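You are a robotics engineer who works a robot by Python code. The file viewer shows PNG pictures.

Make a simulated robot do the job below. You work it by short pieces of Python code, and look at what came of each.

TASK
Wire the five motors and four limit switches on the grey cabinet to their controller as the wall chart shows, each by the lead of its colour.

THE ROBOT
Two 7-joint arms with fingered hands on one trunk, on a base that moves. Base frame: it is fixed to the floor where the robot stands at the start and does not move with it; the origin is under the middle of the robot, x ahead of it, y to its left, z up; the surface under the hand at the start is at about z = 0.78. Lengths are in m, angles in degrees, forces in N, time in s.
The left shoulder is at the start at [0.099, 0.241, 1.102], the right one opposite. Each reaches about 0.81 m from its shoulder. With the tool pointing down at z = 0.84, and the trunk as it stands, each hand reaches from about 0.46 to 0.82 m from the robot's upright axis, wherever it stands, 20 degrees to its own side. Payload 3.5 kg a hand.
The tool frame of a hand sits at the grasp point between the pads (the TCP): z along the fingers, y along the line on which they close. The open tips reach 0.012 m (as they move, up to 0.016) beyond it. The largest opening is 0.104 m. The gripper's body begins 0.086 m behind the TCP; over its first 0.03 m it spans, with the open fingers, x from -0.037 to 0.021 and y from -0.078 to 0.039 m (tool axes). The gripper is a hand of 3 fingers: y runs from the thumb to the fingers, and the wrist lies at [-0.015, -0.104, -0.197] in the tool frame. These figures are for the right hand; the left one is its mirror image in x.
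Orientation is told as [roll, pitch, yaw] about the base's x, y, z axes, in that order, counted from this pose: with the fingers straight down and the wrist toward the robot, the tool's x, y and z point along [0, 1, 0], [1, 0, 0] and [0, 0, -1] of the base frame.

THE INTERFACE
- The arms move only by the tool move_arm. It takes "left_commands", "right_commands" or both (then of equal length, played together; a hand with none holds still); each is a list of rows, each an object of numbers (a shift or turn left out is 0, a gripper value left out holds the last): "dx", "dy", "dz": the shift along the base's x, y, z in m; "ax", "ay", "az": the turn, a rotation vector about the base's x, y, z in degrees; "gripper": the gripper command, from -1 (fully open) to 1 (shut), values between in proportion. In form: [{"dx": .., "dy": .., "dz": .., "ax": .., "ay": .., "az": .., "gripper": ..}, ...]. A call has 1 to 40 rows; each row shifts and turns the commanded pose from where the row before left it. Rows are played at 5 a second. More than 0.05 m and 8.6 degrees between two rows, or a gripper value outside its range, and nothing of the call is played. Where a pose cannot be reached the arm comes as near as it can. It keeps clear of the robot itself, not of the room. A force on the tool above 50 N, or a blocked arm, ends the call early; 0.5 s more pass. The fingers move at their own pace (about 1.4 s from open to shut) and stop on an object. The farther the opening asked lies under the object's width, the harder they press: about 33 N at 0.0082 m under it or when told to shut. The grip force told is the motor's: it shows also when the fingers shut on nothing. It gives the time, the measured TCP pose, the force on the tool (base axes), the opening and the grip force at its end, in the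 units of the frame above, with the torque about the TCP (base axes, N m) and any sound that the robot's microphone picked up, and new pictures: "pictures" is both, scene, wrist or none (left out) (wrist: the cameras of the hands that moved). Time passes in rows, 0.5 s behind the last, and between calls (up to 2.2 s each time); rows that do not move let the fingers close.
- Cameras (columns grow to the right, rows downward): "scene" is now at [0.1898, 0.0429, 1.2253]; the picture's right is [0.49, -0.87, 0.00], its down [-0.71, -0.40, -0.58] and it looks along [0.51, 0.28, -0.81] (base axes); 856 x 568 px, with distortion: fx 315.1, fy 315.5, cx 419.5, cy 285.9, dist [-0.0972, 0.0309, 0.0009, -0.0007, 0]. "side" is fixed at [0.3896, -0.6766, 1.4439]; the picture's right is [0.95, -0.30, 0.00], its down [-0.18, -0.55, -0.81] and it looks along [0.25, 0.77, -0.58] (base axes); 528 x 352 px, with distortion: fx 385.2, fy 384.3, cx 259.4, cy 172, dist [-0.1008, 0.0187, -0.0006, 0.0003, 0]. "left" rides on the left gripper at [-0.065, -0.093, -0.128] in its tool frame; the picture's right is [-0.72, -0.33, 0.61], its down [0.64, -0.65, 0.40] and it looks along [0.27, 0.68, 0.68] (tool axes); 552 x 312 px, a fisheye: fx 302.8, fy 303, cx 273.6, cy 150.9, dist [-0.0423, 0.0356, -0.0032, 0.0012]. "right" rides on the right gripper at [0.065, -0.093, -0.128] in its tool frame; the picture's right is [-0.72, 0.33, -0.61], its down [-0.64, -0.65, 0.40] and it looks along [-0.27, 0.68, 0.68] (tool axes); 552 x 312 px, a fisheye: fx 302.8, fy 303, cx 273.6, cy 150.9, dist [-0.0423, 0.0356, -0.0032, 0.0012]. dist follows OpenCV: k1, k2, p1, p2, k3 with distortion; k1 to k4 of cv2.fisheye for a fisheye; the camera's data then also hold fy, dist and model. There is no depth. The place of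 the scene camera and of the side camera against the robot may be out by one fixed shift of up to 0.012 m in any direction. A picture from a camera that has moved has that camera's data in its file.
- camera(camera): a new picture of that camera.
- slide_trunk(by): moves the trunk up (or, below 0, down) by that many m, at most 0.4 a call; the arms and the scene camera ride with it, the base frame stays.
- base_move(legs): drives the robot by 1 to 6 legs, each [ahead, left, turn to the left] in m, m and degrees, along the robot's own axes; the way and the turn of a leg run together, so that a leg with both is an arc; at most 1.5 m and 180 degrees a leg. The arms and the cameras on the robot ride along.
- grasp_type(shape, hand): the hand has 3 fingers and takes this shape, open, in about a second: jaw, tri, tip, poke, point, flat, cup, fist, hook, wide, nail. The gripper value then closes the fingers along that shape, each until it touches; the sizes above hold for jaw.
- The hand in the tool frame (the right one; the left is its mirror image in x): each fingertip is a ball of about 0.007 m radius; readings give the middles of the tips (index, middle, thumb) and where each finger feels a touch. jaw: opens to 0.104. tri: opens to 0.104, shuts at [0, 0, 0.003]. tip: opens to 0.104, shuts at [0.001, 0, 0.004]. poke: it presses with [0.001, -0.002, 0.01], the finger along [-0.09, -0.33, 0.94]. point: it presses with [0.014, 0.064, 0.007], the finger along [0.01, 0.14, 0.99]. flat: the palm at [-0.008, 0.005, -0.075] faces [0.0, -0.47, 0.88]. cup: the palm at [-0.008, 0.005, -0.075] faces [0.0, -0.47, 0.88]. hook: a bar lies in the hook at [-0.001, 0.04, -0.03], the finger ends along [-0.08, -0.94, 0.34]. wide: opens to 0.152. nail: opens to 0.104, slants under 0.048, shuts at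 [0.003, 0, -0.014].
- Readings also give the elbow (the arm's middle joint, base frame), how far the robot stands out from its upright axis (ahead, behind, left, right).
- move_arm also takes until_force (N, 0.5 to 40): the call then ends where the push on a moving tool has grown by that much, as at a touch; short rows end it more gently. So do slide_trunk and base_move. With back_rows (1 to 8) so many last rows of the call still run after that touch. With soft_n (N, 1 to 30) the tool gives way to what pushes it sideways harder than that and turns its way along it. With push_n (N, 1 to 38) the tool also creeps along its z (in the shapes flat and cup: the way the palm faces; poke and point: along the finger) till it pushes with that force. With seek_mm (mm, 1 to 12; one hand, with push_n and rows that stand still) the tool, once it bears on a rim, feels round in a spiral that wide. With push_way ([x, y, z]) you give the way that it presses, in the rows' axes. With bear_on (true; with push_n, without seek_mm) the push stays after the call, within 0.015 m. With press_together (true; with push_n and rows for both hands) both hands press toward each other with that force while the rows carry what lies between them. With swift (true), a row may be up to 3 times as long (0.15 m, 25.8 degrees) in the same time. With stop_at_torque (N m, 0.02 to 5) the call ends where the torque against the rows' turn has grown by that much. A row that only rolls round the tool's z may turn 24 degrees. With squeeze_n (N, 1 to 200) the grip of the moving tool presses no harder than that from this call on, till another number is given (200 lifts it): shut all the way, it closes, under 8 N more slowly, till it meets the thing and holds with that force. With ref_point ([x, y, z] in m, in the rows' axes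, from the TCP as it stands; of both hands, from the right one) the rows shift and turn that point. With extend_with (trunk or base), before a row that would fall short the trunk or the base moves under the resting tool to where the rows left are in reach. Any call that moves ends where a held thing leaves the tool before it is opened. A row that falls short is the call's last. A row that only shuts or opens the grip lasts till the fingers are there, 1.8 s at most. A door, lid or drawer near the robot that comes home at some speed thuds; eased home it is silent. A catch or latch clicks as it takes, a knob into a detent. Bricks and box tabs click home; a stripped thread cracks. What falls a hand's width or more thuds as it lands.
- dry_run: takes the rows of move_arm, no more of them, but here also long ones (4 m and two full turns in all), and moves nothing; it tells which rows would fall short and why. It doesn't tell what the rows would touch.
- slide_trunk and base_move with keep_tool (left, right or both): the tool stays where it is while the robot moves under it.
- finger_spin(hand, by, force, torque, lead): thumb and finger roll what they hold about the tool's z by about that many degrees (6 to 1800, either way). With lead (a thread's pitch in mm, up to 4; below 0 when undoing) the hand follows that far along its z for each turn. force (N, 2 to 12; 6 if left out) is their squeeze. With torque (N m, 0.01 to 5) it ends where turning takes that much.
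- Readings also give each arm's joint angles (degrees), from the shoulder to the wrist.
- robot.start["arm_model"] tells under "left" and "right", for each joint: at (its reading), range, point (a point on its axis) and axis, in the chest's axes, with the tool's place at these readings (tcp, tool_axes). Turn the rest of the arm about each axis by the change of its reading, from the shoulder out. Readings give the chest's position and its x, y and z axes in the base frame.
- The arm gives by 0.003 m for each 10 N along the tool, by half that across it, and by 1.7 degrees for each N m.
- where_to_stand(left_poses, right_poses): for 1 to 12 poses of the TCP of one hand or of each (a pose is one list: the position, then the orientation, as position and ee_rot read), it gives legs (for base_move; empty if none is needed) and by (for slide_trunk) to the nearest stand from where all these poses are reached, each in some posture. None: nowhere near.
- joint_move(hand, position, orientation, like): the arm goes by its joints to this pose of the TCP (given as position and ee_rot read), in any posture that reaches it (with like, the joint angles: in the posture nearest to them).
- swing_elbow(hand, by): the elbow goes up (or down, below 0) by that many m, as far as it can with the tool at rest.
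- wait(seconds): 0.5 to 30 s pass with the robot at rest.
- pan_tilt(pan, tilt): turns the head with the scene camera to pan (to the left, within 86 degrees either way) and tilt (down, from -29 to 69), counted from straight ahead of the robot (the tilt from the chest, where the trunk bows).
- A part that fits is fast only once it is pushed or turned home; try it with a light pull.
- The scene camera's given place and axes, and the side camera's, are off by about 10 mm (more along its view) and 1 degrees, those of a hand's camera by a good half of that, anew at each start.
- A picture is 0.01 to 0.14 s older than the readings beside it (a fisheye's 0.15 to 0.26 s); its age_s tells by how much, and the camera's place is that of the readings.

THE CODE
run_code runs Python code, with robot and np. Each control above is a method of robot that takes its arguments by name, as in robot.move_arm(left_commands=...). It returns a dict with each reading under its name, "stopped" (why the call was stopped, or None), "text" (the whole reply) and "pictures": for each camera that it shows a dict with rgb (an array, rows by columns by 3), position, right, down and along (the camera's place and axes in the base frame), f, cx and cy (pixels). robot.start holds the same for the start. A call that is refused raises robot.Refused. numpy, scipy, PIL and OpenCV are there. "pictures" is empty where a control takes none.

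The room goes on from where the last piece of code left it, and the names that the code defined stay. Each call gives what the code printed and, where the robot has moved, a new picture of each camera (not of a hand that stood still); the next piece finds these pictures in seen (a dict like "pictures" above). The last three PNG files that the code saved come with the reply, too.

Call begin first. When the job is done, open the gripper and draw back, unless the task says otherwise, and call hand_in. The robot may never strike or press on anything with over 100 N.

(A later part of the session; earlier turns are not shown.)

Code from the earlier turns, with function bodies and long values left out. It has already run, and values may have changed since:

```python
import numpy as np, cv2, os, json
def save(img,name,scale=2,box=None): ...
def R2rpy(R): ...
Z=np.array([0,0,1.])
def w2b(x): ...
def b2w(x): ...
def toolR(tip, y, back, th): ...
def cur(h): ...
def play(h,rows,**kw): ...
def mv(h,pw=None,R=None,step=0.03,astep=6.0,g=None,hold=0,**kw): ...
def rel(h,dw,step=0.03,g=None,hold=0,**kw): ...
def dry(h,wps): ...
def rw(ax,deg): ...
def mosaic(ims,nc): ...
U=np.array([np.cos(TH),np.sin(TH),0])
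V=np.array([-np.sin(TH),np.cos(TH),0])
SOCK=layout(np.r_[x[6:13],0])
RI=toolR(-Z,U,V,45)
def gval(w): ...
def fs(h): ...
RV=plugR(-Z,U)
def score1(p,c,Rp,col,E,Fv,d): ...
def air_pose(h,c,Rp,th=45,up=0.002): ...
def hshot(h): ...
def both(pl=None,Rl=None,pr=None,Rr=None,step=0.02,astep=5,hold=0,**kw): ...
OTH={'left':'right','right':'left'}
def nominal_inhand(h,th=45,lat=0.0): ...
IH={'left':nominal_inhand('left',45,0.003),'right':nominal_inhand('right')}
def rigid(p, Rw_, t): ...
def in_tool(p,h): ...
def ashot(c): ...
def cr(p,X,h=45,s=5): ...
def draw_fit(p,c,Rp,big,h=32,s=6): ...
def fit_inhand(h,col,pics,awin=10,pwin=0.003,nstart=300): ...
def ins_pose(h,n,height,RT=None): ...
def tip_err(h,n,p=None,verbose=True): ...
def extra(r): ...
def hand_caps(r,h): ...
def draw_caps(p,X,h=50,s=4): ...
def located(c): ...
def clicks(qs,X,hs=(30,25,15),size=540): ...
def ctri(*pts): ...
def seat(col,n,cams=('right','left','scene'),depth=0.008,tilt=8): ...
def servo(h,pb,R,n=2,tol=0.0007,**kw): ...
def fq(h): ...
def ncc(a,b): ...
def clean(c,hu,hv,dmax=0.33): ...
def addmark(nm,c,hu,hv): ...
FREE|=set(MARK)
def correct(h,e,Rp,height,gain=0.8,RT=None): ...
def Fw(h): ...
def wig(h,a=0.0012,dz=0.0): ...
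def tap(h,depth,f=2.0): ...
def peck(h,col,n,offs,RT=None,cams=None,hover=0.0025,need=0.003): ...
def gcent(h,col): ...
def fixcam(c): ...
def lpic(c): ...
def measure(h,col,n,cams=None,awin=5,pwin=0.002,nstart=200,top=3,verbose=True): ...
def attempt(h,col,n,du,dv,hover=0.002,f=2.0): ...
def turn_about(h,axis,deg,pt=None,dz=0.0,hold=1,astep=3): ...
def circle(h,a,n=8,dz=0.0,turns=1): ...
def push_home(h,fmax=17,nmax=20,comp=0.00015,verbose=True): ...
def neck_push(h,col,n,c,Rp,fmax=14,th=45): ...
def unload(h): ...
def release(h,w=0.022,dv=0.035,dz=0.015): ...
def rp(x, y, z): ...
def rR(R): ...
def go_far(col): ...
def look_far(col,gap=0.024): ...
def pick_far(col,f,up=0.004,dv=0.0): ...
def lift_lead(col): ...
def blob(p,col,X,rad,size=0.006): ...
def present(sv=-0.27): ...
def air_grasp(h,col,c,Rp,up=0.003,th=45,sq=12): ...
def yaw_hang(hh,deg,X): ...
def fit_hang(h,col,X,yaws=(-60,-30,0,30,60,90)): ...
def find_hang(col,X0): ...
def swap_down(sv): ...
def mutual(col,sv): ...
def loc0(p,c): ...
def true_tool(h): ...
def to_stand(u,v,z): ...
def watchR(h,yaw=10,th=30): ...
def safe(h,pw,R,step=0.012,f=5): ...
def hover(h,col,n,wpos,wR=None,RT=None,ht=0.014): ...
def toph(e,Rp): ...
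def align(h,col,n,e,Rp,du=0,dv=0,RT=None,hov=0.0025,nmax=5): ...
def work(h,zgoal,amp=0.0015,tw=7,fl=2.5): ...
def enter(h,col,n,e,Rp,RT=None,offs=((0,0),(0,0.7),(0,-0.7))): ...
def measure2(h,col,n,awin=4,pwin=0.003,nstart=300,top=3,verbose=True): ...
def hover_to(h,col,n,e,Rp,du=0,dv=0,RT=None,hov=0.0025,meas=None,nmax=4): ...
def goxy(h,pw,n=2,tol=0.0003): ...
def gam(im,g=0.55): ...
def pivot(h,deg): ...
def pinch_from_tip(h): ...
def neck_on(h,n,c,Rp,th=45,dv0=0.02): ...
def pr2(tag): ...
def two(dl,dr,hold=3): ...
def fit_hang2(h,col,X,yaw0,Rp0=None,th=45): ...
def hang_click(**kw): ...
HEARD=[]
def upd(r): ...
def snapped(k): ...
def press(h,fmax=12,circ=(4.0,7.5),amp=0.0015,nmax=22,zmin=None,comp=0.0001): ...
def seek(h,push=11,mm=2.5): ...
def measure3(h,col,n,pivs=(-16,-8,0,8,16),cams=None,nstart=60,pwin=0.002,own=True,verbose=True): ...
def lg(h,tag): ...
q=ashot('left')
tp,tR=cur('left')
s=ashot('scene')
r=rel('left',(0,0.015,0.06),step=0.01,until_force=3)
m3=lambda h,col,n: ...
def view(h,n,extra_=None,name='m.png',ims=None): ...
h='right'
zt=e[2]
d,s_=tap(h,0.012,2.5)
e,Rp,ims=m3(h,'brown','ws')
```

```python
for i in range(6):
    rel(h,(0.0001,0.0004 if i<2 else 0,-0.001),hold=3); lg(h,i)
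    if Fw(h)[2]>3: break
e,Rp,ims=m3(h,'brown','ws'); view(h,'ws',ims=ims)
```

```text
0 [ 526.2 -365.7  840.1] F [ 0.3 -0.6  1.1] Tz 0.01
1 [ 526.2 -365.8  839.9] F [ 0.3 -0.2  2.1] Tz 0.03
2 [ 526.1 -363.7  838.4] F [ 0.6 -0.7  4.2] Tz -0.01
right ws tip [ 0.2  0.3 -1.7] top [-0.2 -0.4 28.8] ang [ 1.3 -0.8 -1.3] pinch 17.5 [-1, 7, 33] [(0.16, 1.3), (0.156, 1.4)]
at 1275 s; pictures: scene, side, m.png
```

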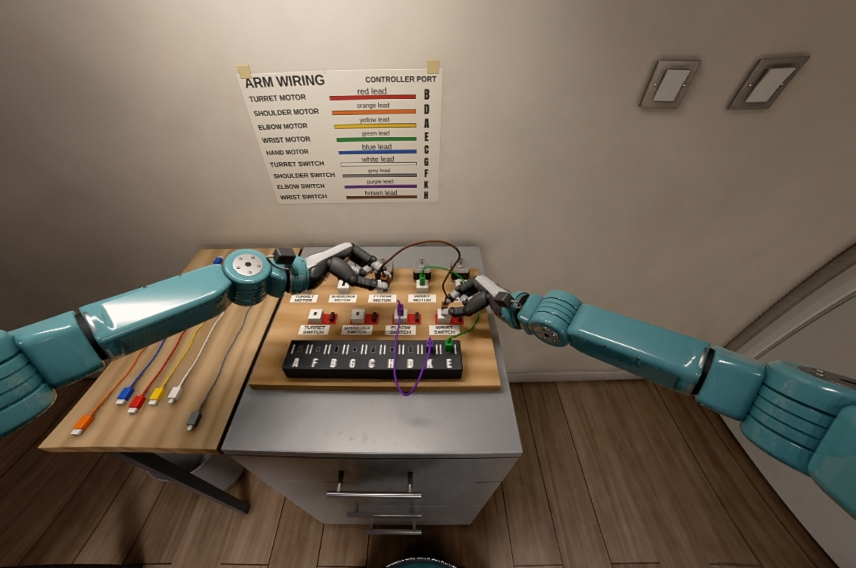

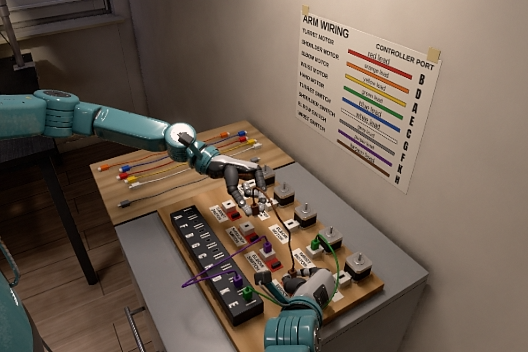

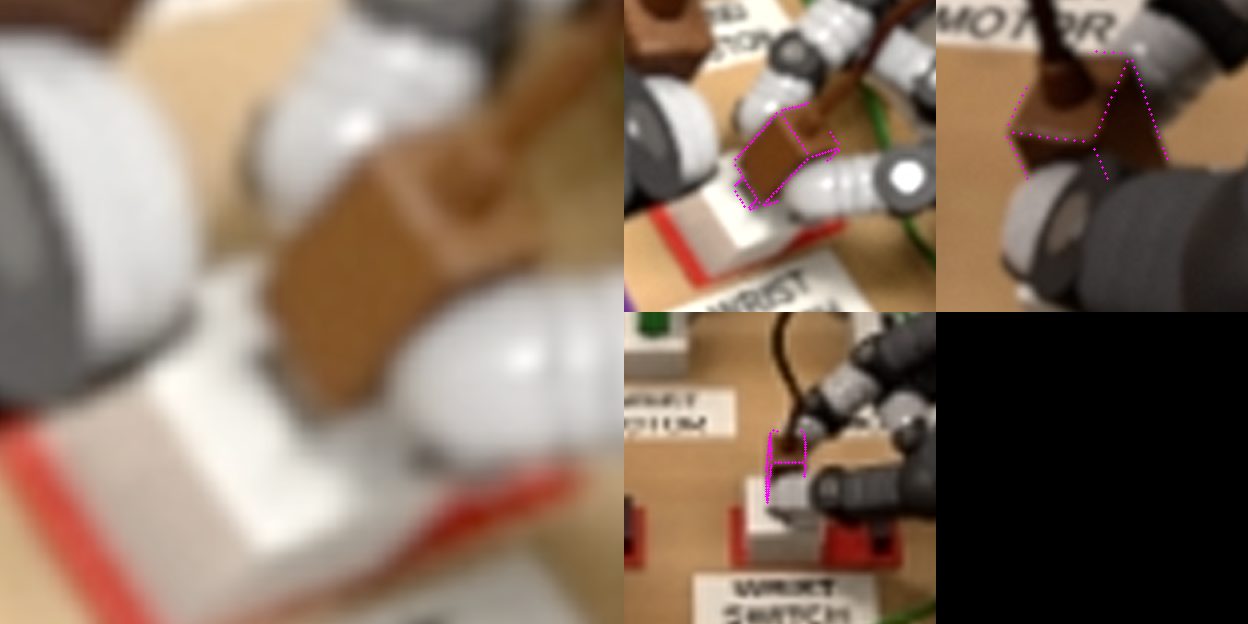

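```python
for d in ((0.002,0),(-0.004,0),(0.002,0),(0,0.003),(0,-0.006),(0,0.003)):
    rel(h,(d[0],d[1],0),step=0.001,hold=3); lg(h,d)
e,Rp,ims=m3(h,'brown','ws'); view(h,'ws',ims=ims)
```

```text
(0.002, 0) [ 528.  -364.4  839.6] F [-1.2 -0.8  3.9] Tz 0.00
(-0.004, 0) [ 525.8 -364.5  839.4] F [ 1.2 -0.6  3.7] Tz -0.01
(0.002, 0) [ 526.3 -363.   838.6] F [-0.8 -1.   4.2] Tz 0.02
(0, 0.003) [ 527.4 -361.6  838.2] F [-1.1 -2.3  4.8] Tz 0.02
(0, -0.006) [ 526.  -365.2  838.1] F [-0.1  0.9  2.2] Tz 0.00
(0, 0.003) [ 525.9 -363.7  838.2] F [-0.5 -1.   3.4] Tz 0.02
right ws tip [ 0.8  0.2 -3.5] top [ 0.   0.2 26.9] ang [ 0.1 -1.5 -0.7] pinch 18.6 [-1, 7, 33] [(0.151, 0.1), (0.111, 2.1)]
at 1283 s; pictures: scene, side, m.png
```

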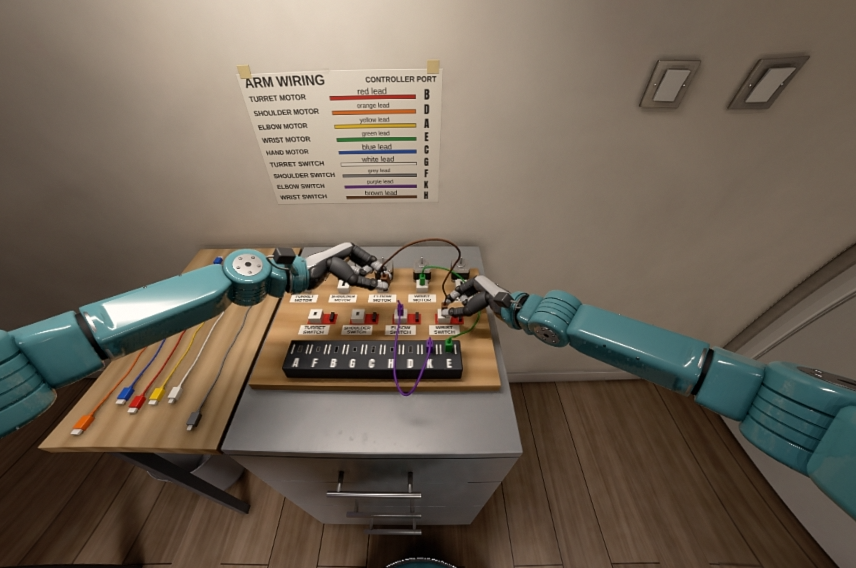

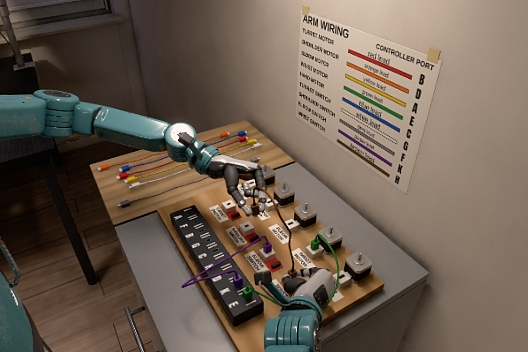

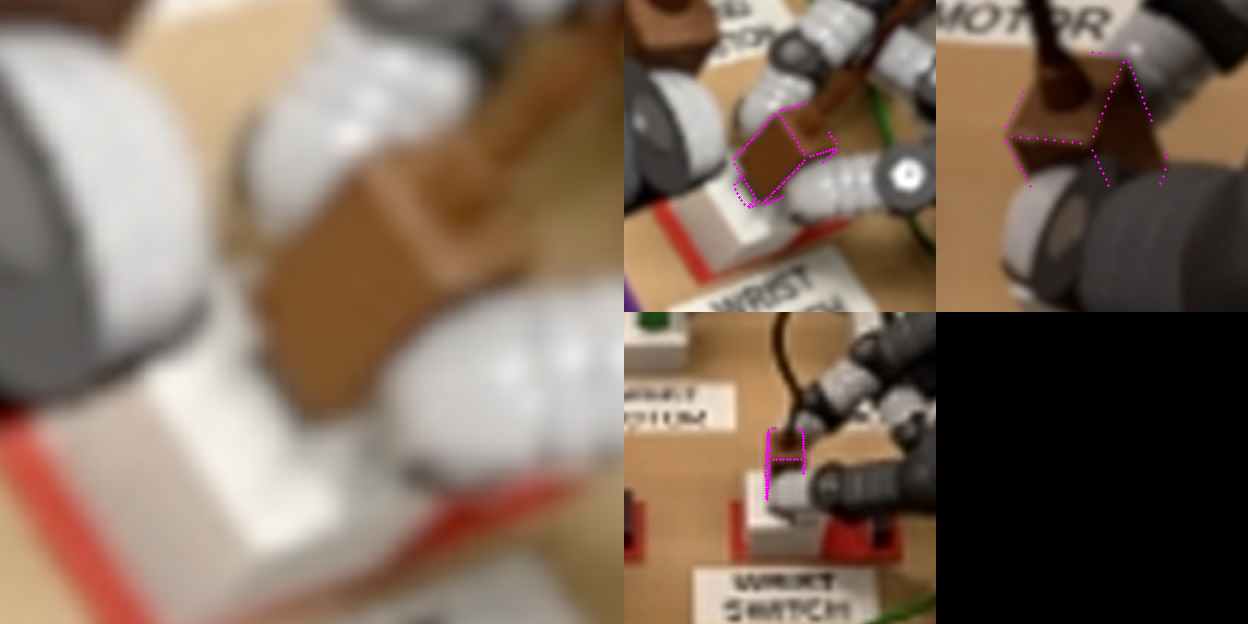

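```python
k=len(HEARD)
for i in range(12):
    F=Fw(h); lat=np.clip(np.sign(F[:2])*np.maximum(np.abs(F[:2])-0.8,0)*0.0003,-0.0005,0.0005)
    rel(h,(lat[0],lat[1],-0.001),hold=3); lg(h,i)
    if snapped(k) or Fw(h)[2]>11.5: break
e,Rp,ims=m3(h,'brown','ws'); view(h,'ws',ims=ims)
```

```text
0 [ 525.9 -363.5  838. ] F [-0.7 -1.3  4.3] Tz 0.00
1 [ 526.  -363.2  837.8] F [-0.9 -1.5  5.7] Tz 0.04
2 [ 526.5 -363.1  837.4] F [-0.9 -0.9  6.9] Tz 0.00
3 [ 526.6 -363.5  837.2] F [-0.5 -1.   7.2] Tz 0.00
4 [ 527.7 -365.   837.2] F [-1.1 -1.3  8.8] Tz -0.01
5 [ 526.9 -364.7  835.4] F [-0.4 -1.   8.5] Tz 0.01
6 [ 526.9 -364.7  835.4] F [ 0.  -1.3  8.4] Tz -0.03
7 [ 527.5 -364.2  835.2] F [-0.4 -1.2 10.3] Tz 0.00
  >> heard: snap
8 [ 526.9 -363.9  834.2] F [-0.8 -0.7 10.2] Tz -0.05
right ws tip [ 2.9  0.1 -5.9] top [-0.2 -2.  24.4] ang [ 3.9 -5.8  1.6] pinch 16.8 [2, 7, 33] [(0.135, 3.9), (0.09, 7.0)]
at 1292 s; pictures: scene, right, side, m.png
```

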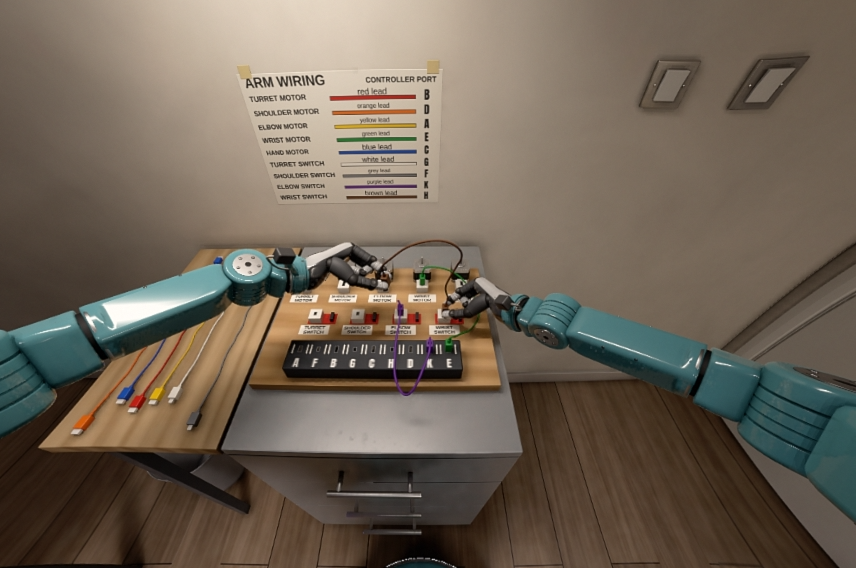

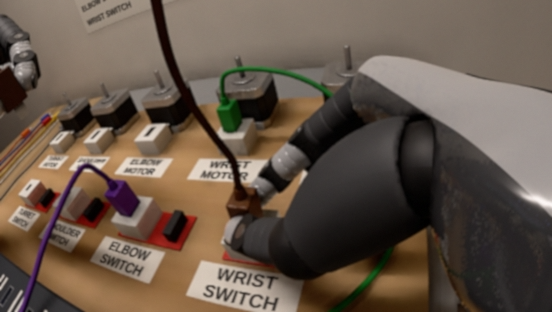

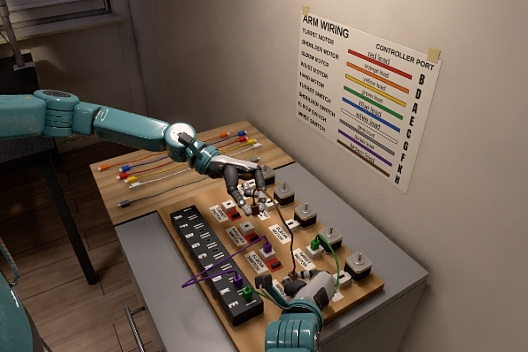

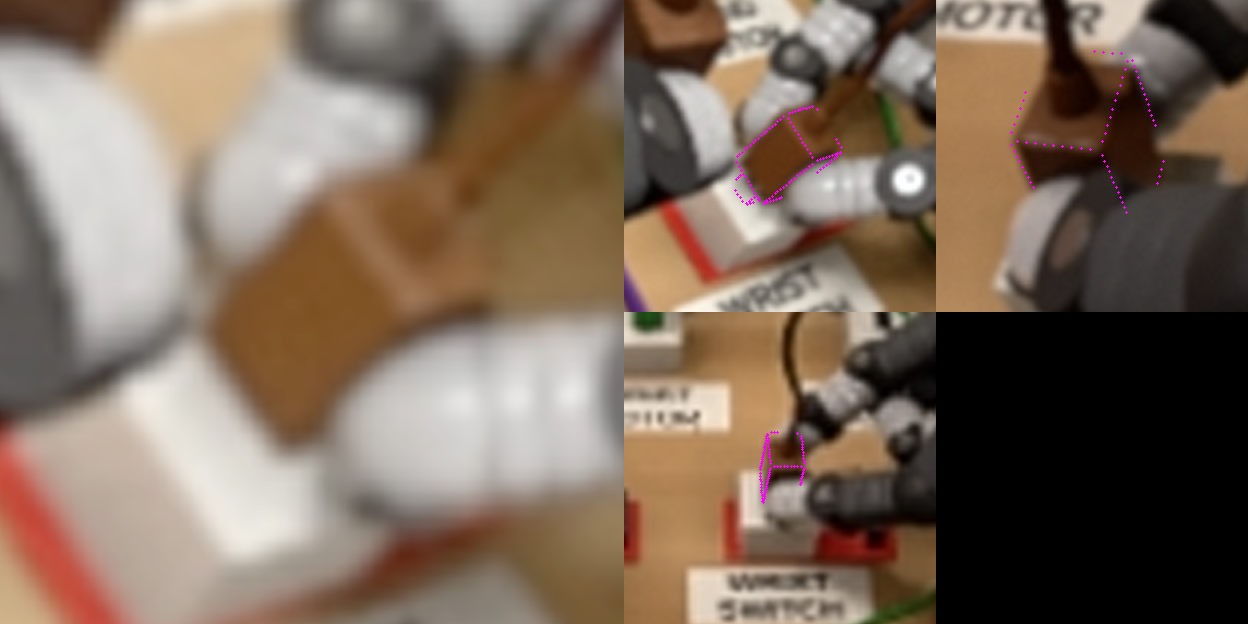

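```python
rel(h,(0,0,-0.001),hold=3); lg(h,'more')
release('right',dv=0.03,dz=0.025); FREE.discard('ws')
mv('right',(0.51,-0.44,0.915),watchR('right'),hold=3)
c,Rp,ims=seat('brown','ws'); save(mosaic(ims,3),'m.png',1.3)
```

```text
more [ 526.7 -363.7  832.6] F [-0.2 -0.1  8.8] Tz -0.03
brown ws top mm [-2.   0.8 23.9] ang [-4.  -6.7  0.5] score [0.27, 0.267, 0.263]
at 1301 s; pictures: scene, right, side, m.png
```

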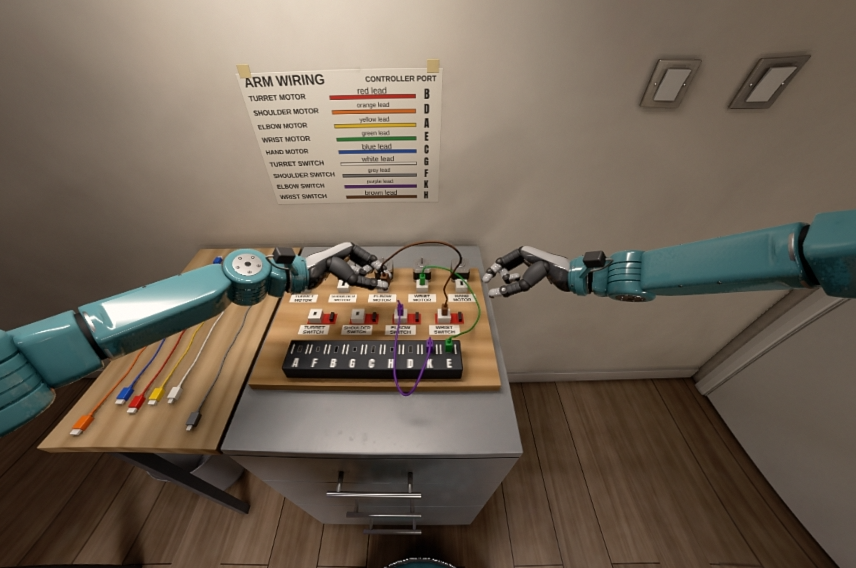

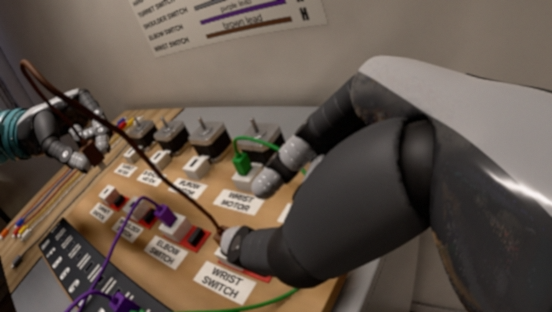

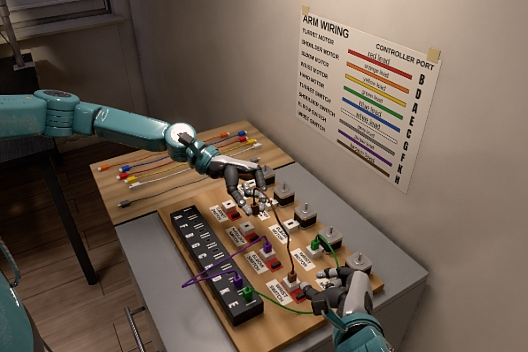

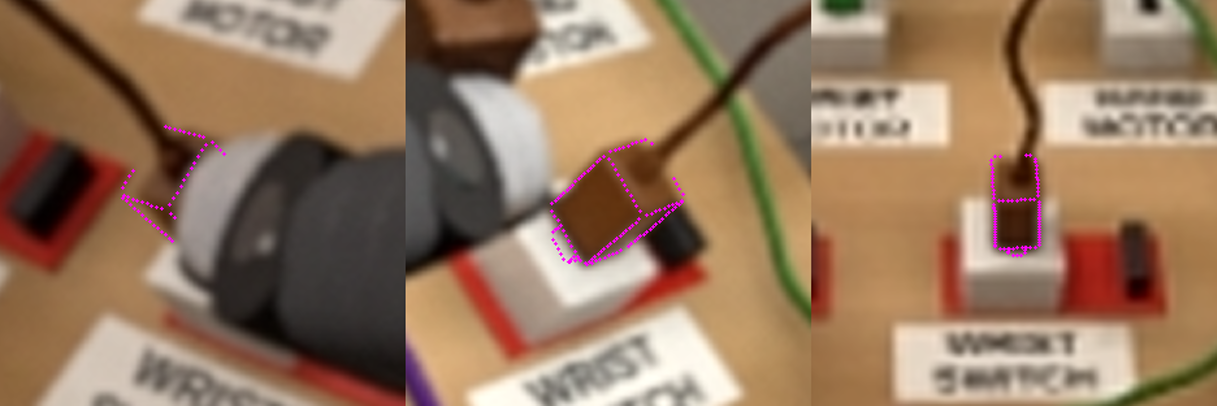

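```python
mv('right',(0.45,-0.43,0.94),watchR('right')); mv('right',(0.44,-0.375,0.905),watchR('right'),hold=2)
print(safe('left',np.array((0.47,-0.235,0.925)),rw(U,-8)@RI)); print(safe('left',np.array((0.465,-0.232,0.885)),rw(U,-8)@RI)); upd(robot.wait(seconds=0.6)); fixcam('right')
Rn=air_pose('left',np.zeros(3),RV,46,-0.003); IH['left']=(-Rn[1].T@Rn[0],Rn[1].T@RV)
e,Rp,ims=measure3('left','brown','H',pivs=(-10,0,10),pwin=0.003,nstart=150); save(mosaic(ims,3),'m.png',1.3); print(IH['left'][0]*1e3)
```

```text
True
True
fix right 11 [ 0.3 -0.   0.2]
left H tip [36.3 20.9 28.4] top [34.1 18.9 58.7] ang [ 3.9 -4.  -2.5] pinch 17.3 [-1, 7, 29] [(0.131, 3.9), (0.126, 4.3), (-0.079, -18.5)]
[-2.8398 -4.862   3.9256]
at 1308 s; pictures: scene, right, left, side, m.png
```

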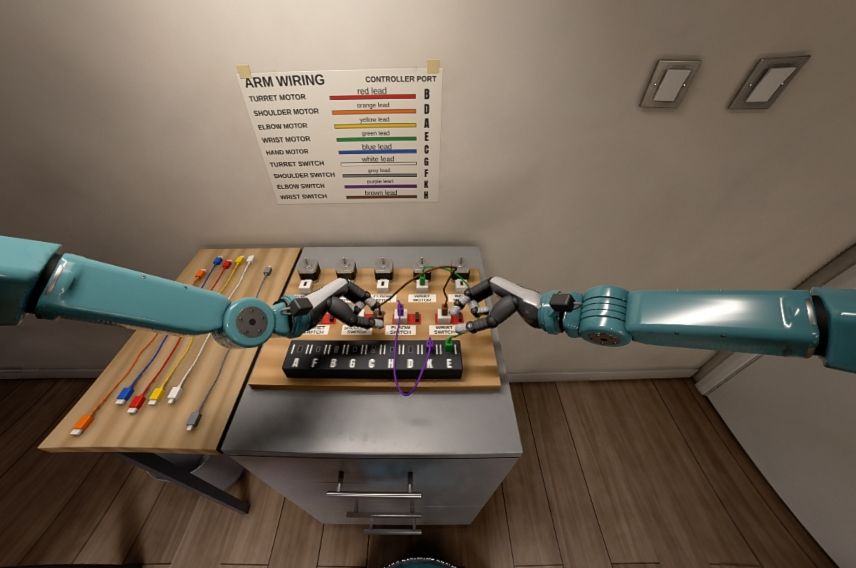

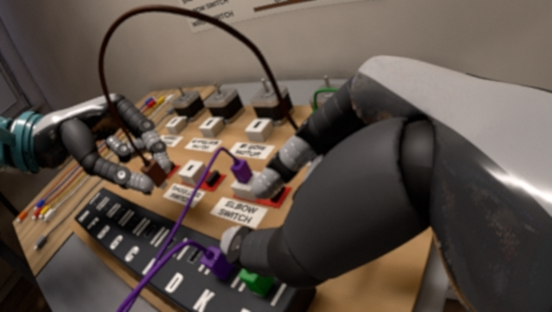

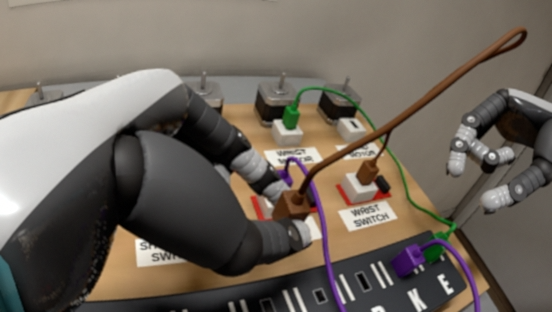

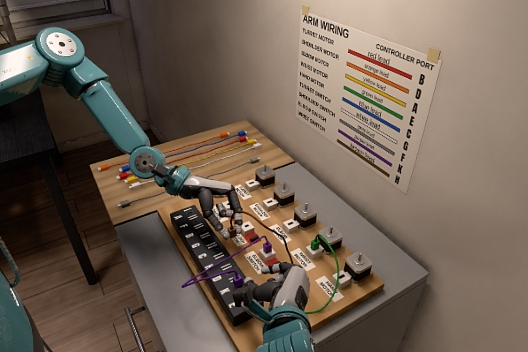

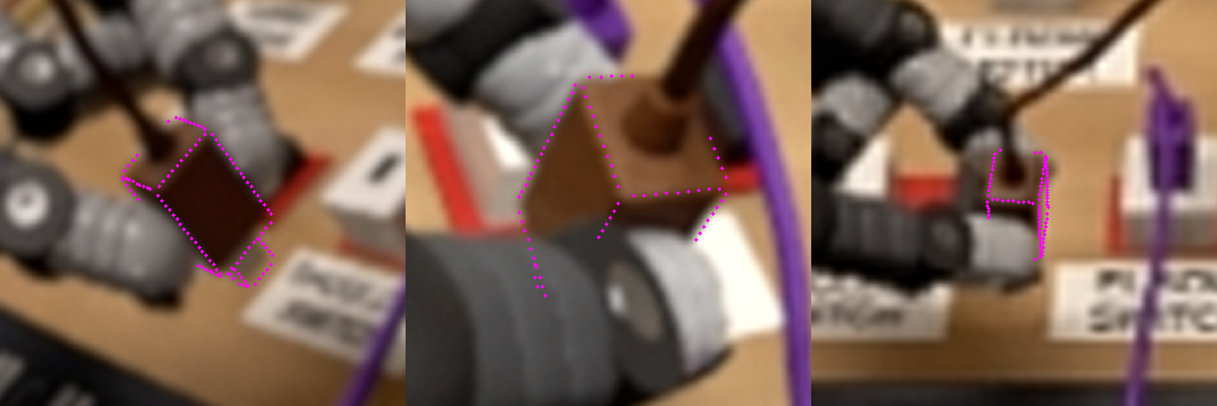

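```python
mv('right',(0.44,-0.43,0.915),watchR('right'))
pw,R=ins_pose('left','H',0.008); print(pw,R2rpy(R))
print(safe('left',np.array((0.474,-0.235,0.868)),R))
r=rel('left',(0,-0.095,0),step=0.005,until_force=2.0); print(extra(r)); fq('left'); rel('left',(0,0,0),hold=4)
q=ashot('left'); a=q['rgb'].copy(); s1=ashot('scene')['rgb'][250:420,300:520].copy()
r=mv('left',(0.474,-0.245,0.87),R,step=0.01,until_force=3); fq('left')
s2=ashot('scene')['rgb'][250:420,300:520].copy(); save(np.hstack([s1,s2]),'m.png',3.5)
```

```text
[ 0.4313 -0.2518  0.8636] [-56.6875   3.9664  15.3983]
True
[]
[ 0.4728 -0.3295  0.8667] F [1.2 0.3 0.4] gap 0.0061 grip 12.6 x -0.0031 0.0008 
[ 0.4737 -0.2446  0.8698] F [0.4 0.1 0.3] gap 0.0061 grip 12.1 x -0.0031 0.0008
at 1320 s; pictures: scene, right, left, side, m.png
```

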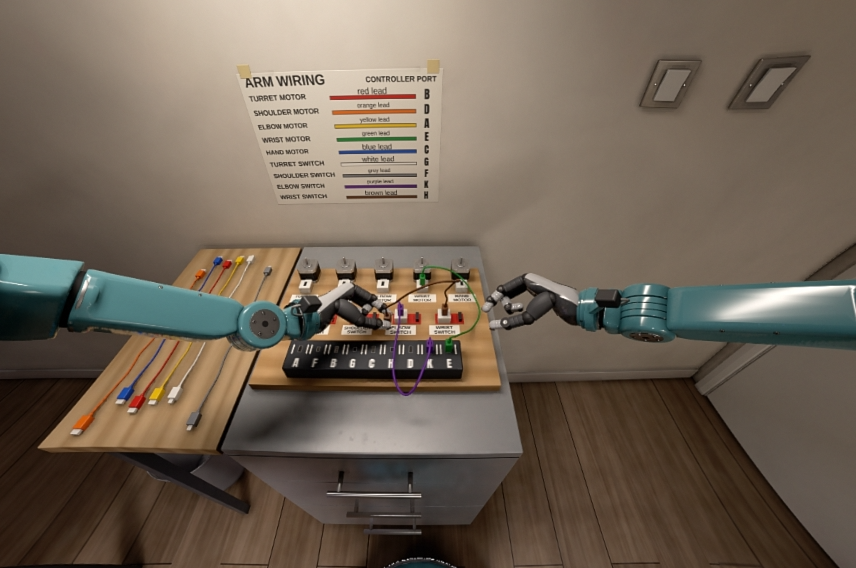

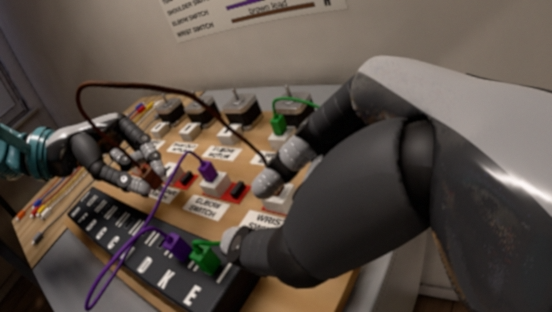

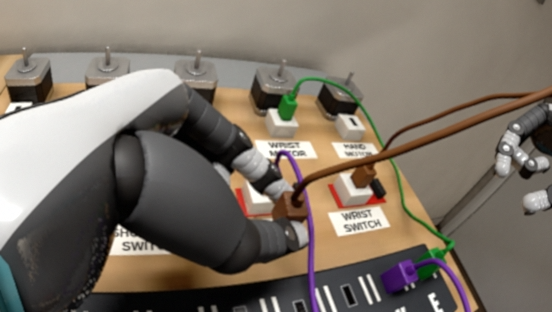

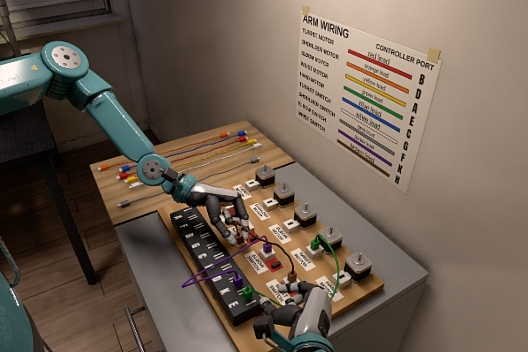

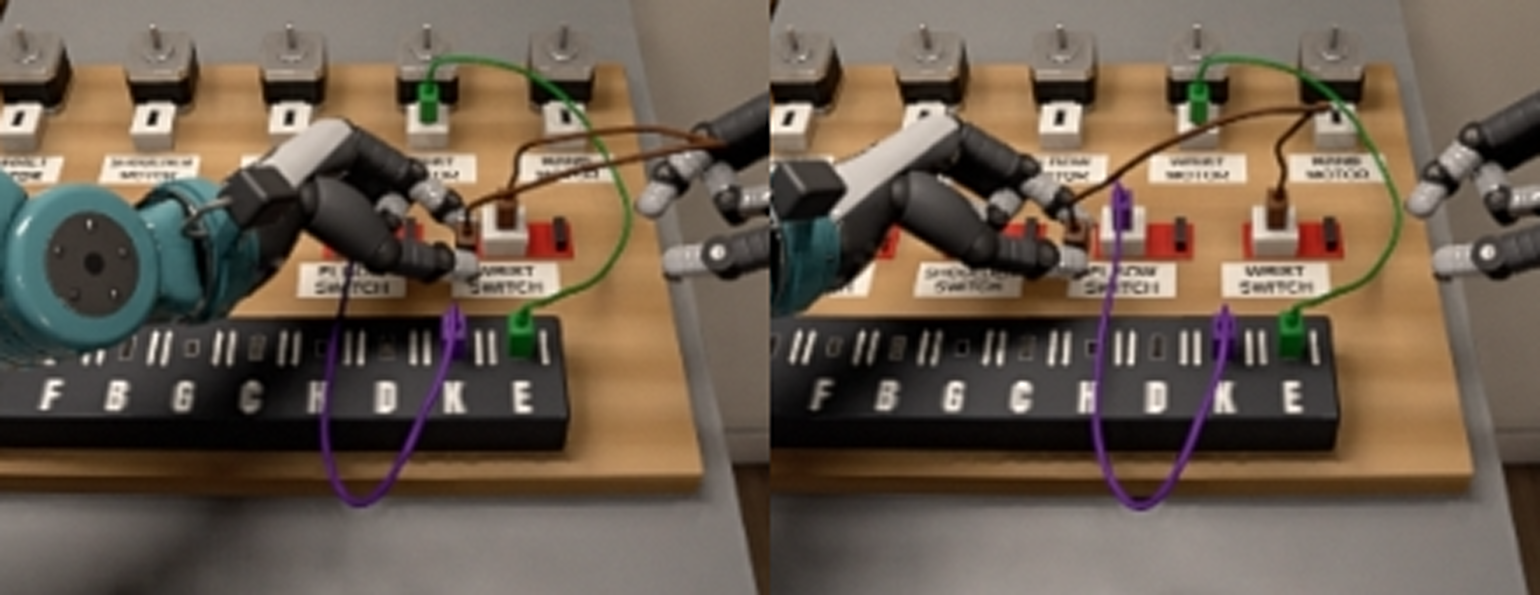

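```python
mv('left',(0.48,-0.19,0.905),None)
Rs=toolR(-Z,U,-V,20); play('right',[{'gripper':1.0}],squeeze_n=5)
print(dry('right',[((0.36,-0.40,0.94),Rs),((0.358,-0.235,0.93),Rs),((0.358,-0.235,0.832),Rs),((0.352,-0.37,0.832),Rs)])['text'][:200])
mv('right',(0.36,-0.40,0.95),Rs); mv('right',(0.358,-0.235,0.93),Rs)
r=mv('right',(0.358,-0.235,0.832),Rs,step=0.01,until_force=3); print(extra(r))
s0=ashot('scene')['rgb'][270:440,320:540].copy()
r=rel('right',(-0.004,-0.125,0),step=0.006,until_force=2.5); print(extra(r)); fq('right'); rel('right',(0,0,0),hold=4)
s1=ashot('scene')['rgb'][270:440,320:540].copy()
r=rel('right',(-0.03,0.02,0.02),step=0.008,until_force=3); r=rel('right',(0,0,0.08),step=0.01,until_force=3)
s2=ashot('scene')['rgb'][270:440,320:540].copy(); save(np.hstack([s0,s1,s2]),'m.png',2.6)
```

```text
every row is in reach
right fingertips at the last pose, as now bent (base frame): [[0.433, -0.274, 0.832], [0.436, -0.328, 0.842], [0.422, -0.278, 0.832]]
["stopped in row 10 (right hand): the force on the tool changed by as much as was asked; the commanded pose now lies on the row's line, as far along as the tool got"]
[]
[ 0.3534 -0.3604  0.8446] F [-0.3  0.4 -0.5] gap 0.0 grip 4.8 x 0.0007 0.0005
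at 1342 s; pictures: scene, right, left, side, m.png
```

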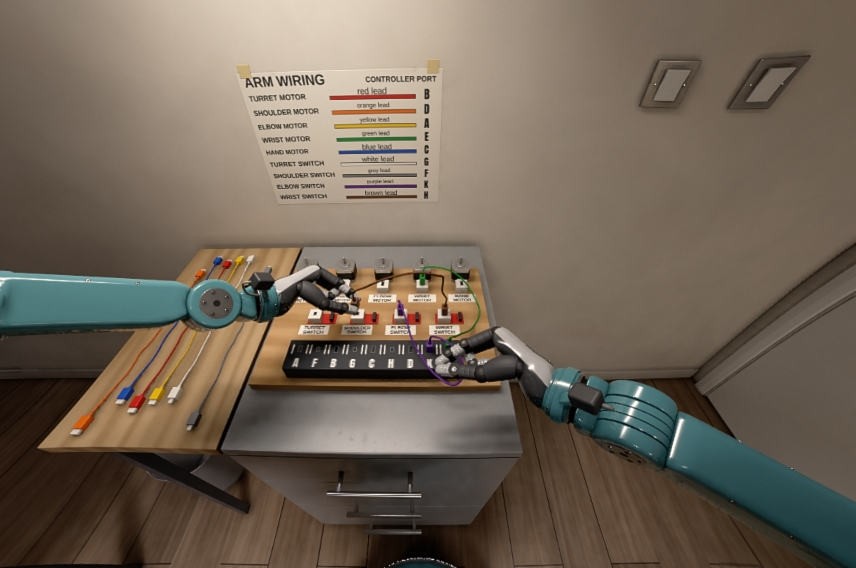

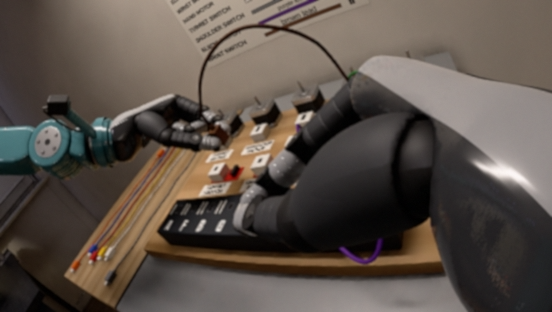

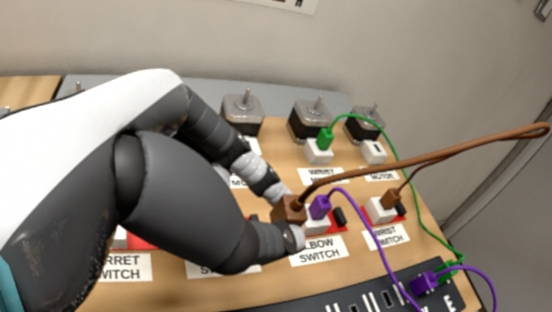

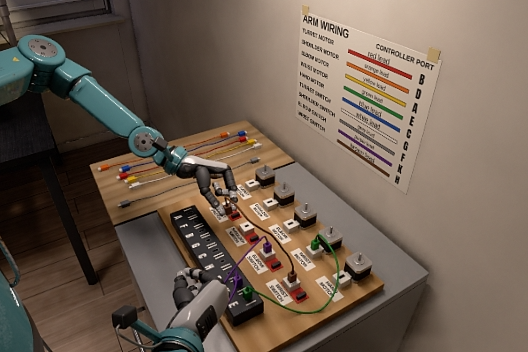

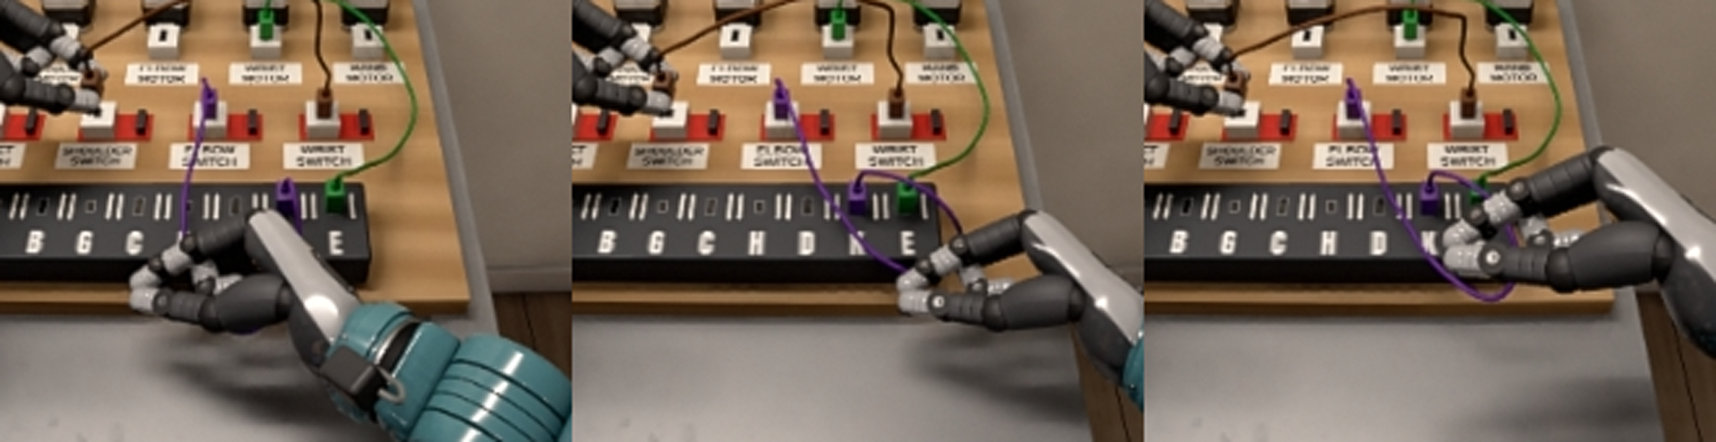

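```python
mv('right',(0.40,-0.40,0.94),watchR('right'),g=gval(0.025))
h='left'
pw,R=ins_pose(h,'H',0.012); print(safe(h,pw+[0,0.01,0.03],R)); print(safe('right',np.array((0.435,-0.37,0.91)),watchR('right'))); upd(robot.wait(seconds=0.6)); fixcam('right'); safe(h,pw,R); rel(h,(0,0,0),hold=2)
e,Rp,ims=measure3(h,'brown','H',pivs=(-10,0,10),pwin=0.003,nstart=150)
e,Rp=hover_to(h,'brown','H',e,Rp,0,0,meas=m3,nmax=3); e,Rp,ims=m3(h,'brown','H'); view(h,'H',ims=ims)
```

```text
True
True
fix right 14 [ 0.8 -1.3  0.4]
left H tip [2.8 0.8 9.9] top [-1.2 -0.9 40.1] ang [ 3.6 -7.4 -5.2] pinch 17.8 [-1, 9, 17] [(0.129, 3.6), (0.128, 3.7), (0.128, 7.6)]
left H tip [1.1 2.2 2.3] top [-0.5  1.1 32.7] ang [ 2.3 -2.8 -6.4] pinch 19.5 [-1, 12, 15] [(0.21, 2.3), (0.207, 1.8)]
left H tip [-0.   0.4  3.1] top [ 0.1  0.5 33.6] ang [-0.2  0.3 -2.1] pinch 19.0 [-1, 8, 15] [(0.184, -0.2), (0.184, -0.5)]
left H tip [ 0.4 -0.2  3.2] top [ 0.4 -0.3 33.7] ang [ 0.1 -0.1 -2.3] pinch 18.9 [-1, 11, 15] [(0.193, 0.1), (0.179, 0.3)]
at 1356 s; pictures: scene, right, left, side, m.png
```

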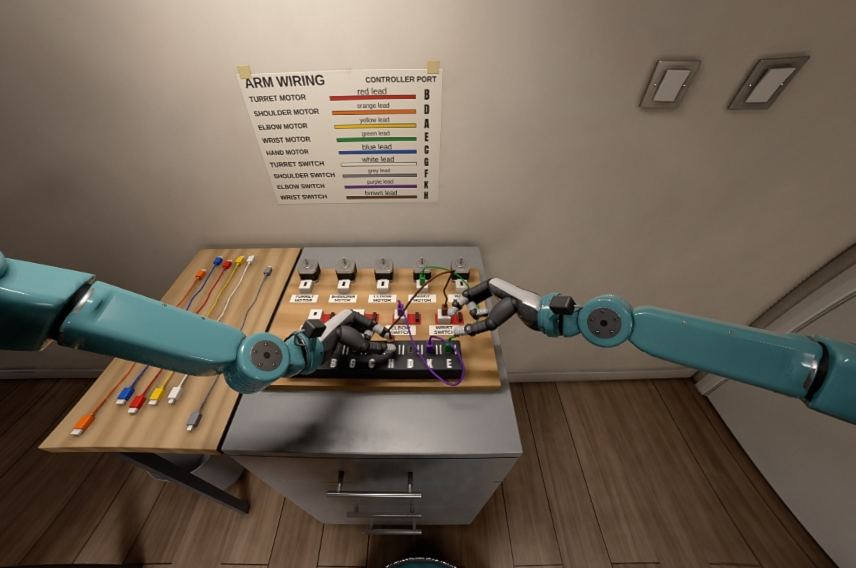

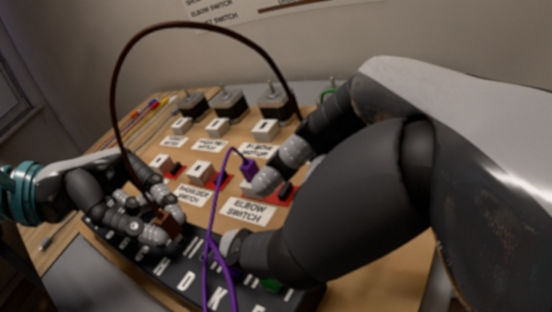

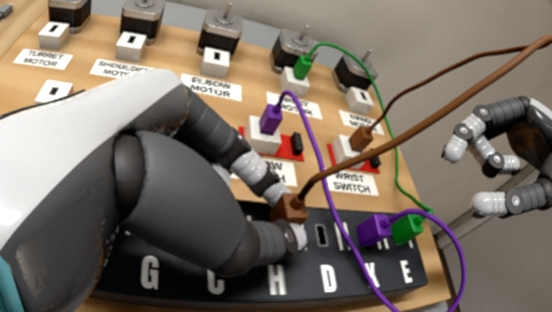

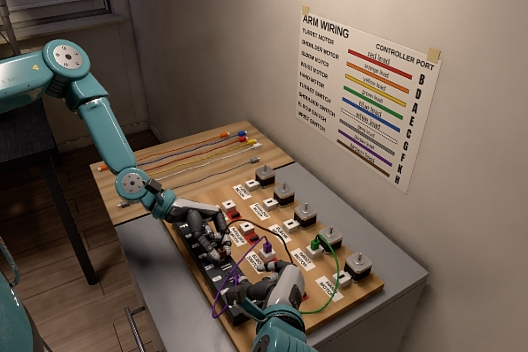

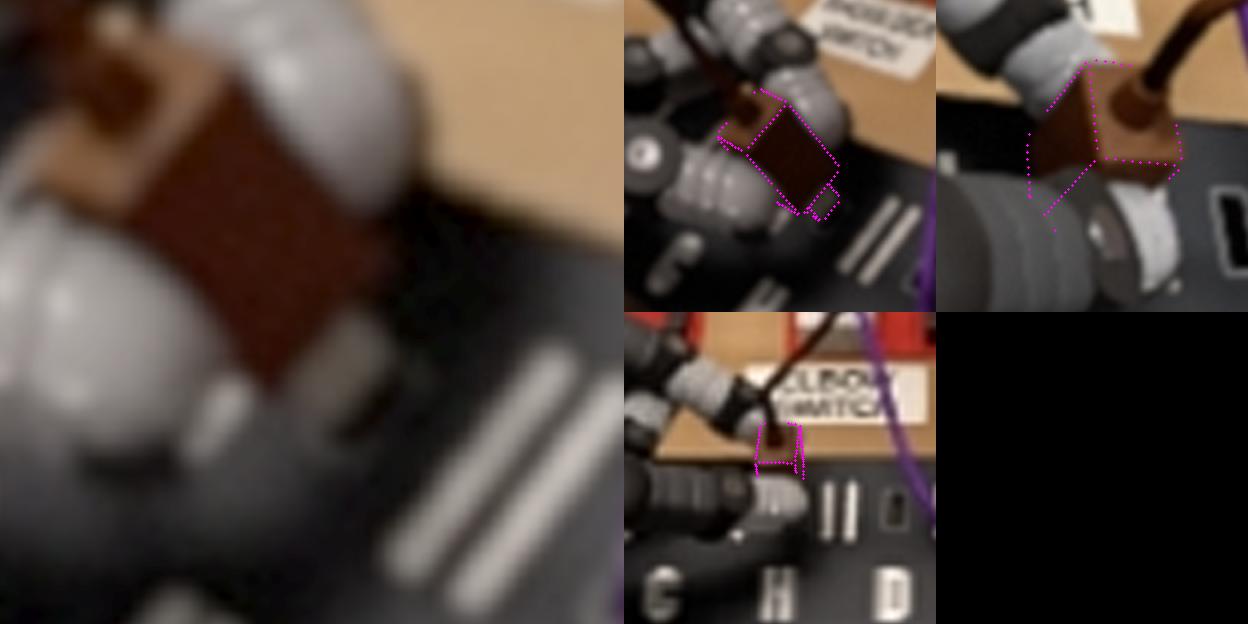

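```python
def load(h,f=3.0,n=6):
    for i in range(n):
        if Fw(h)[2]>f: break
        rel(h,(0,0,-0.001),hold=3)
def strokes(h,au=0.0,av=0.0025,sg=1):
    L=[]
    for d in ([(au,0),(-2*au,0),(au,0)] if au else [])+([(0,sg*av),(0,-2*sg*av),(0,sg*av)] if av else []):
        rel(h,(d[0],d[1],0),step=0.001,hold=2); L.append(Fw(h).round(1).tolist())
    print('strokes',L)
def upright(h,e,Rp,g=0.8):
    pin=e-b2w(Rp[:,0])*pinch_from_tip(h)*1e-3; d=-(pin-e)[:2]*g
    if abs(d[1])>0.0006: rel(h,(0,np.clip(d[1],-0.004,0.004),0),step=0.001,hold=3); print('upright dv %.1f'%(d[1]*1e3),Fw(h).round(1))
def press2(h,fmax=11.5,n=14):
    k=len(HEARD); L=[]; z0=cur(h)[0][2]
    for i in range(n):
        F=Fw(h); lat=np.clip(np.sign(F[:2])*np.maximum(np.abs(F[:2])-0.9,0)*0.0003,-0.0005,0.0005)
        rel(h,(lat[0],lat[1],-0.001),hold=3); L.append((round(float(z0-cur(h)[0][2])*1e3,1),round(float(Fw(h)[2]),1)))
        if snapped(k): rel(h,(0,0,-0.001),hold=3); break
        if Fw(h)[2]>fmax: break
    print('press',L,Fw(h).round(1)); return snapped(k)
def sink(h,col,n,e,meas=None,gohome=True):
    meas=meas or m3
    d,s_=tap(h,e[2]+0.008,2.5); load(h,2.8); lg(h,'tap %.1f of %.1f'%(d*1e3,e[2]*1e3)); e,Rp,ims=meas(h,col,n)
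    if e[2]>-0.0007: return 'rim',e,Rp,ims
    for j in range(2):
        if e[2]<-0.003: break
        upright(h,e,Rp); strokes(h,0.002*j,0.0025,1 if e[1]<0 else -1); load(h,3.2,3); e,Rp,ims=meas(h,col,n)
    if e[2]>-0.0022: return 'stuck',e,Rp,ims
    upright(h,e,Rp)
    if not gohome: return 'in',e,Rp,ims
    sn=press2(h); e,Rp,ims=meas(h,col,n)
    return ('home' if sn else 'pressed'),e,Rp,ims
s_,e,Rp,ims=sink(h,'brown','H',e); print(s_); view(h,'H',ims=ims)
```

```text
tap 6.2 of 3.2 [ 430.5 -253.   853.9] F [0.4 0.6 3.7] Tz 0.00
left H tip [ 0.4  1.5 -2.6] top [ 0.5 -0.2 27.9] ang [ 3.2  0.2 -3.5] pinch 18.3 [-1, 11, 14] [(0.191, 3.2), (0.19, 3.0)]
upright dv 0.8 [-0.1  0.1  4.5]
strokes [[0.2, 1.1, 3.8], [-0.4, -0.9, 3.8], [-0.4, 0.1, 4.0]]
left H tip [ 0.4  1.4 -3. ] top [ 0.   1.4 27.5] ang [-0.  -0.8 -3.8] pinch 17.6 [-1, 11, 14] [(0.171, -0.0), (0.158, 0.4)]
strokes [[-2.7, 0.7, 4.1], [0.8, 0.2, 4.2], [-1.3, 0.0, 4.2], [-0.8, 2.1, 4.8], [0.0, -2.2, 2.4], [-2.5, 0.7, 1.6]]
left H tip [ 1.6  0.6 -3.6] top [ 1.8  0.3 26.9] ang [ 0.5  0.4 -5.3] pinch 14.5 [-1, 12, 14] [(0.135, 0.5), (0.133, 3.6)]
press [(0.4, 4.7), (-0.5, 6.7), (-0.8, 9.4), (-0.6, 10.9), (-0.1, 13.2)] [-0.  -0.3 13.2]
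left H tip [ 1.6 -1.3 -5. ] top [ 1.3  0.8 25.5] ang [-3.9 -0.6 -2.8] pinch 16.8 [5, 11, 14] [(0.186, -3.9), (0.185, -4.0)]
pressed
at 1381 s; pictures: scene, left, side, m.png
```

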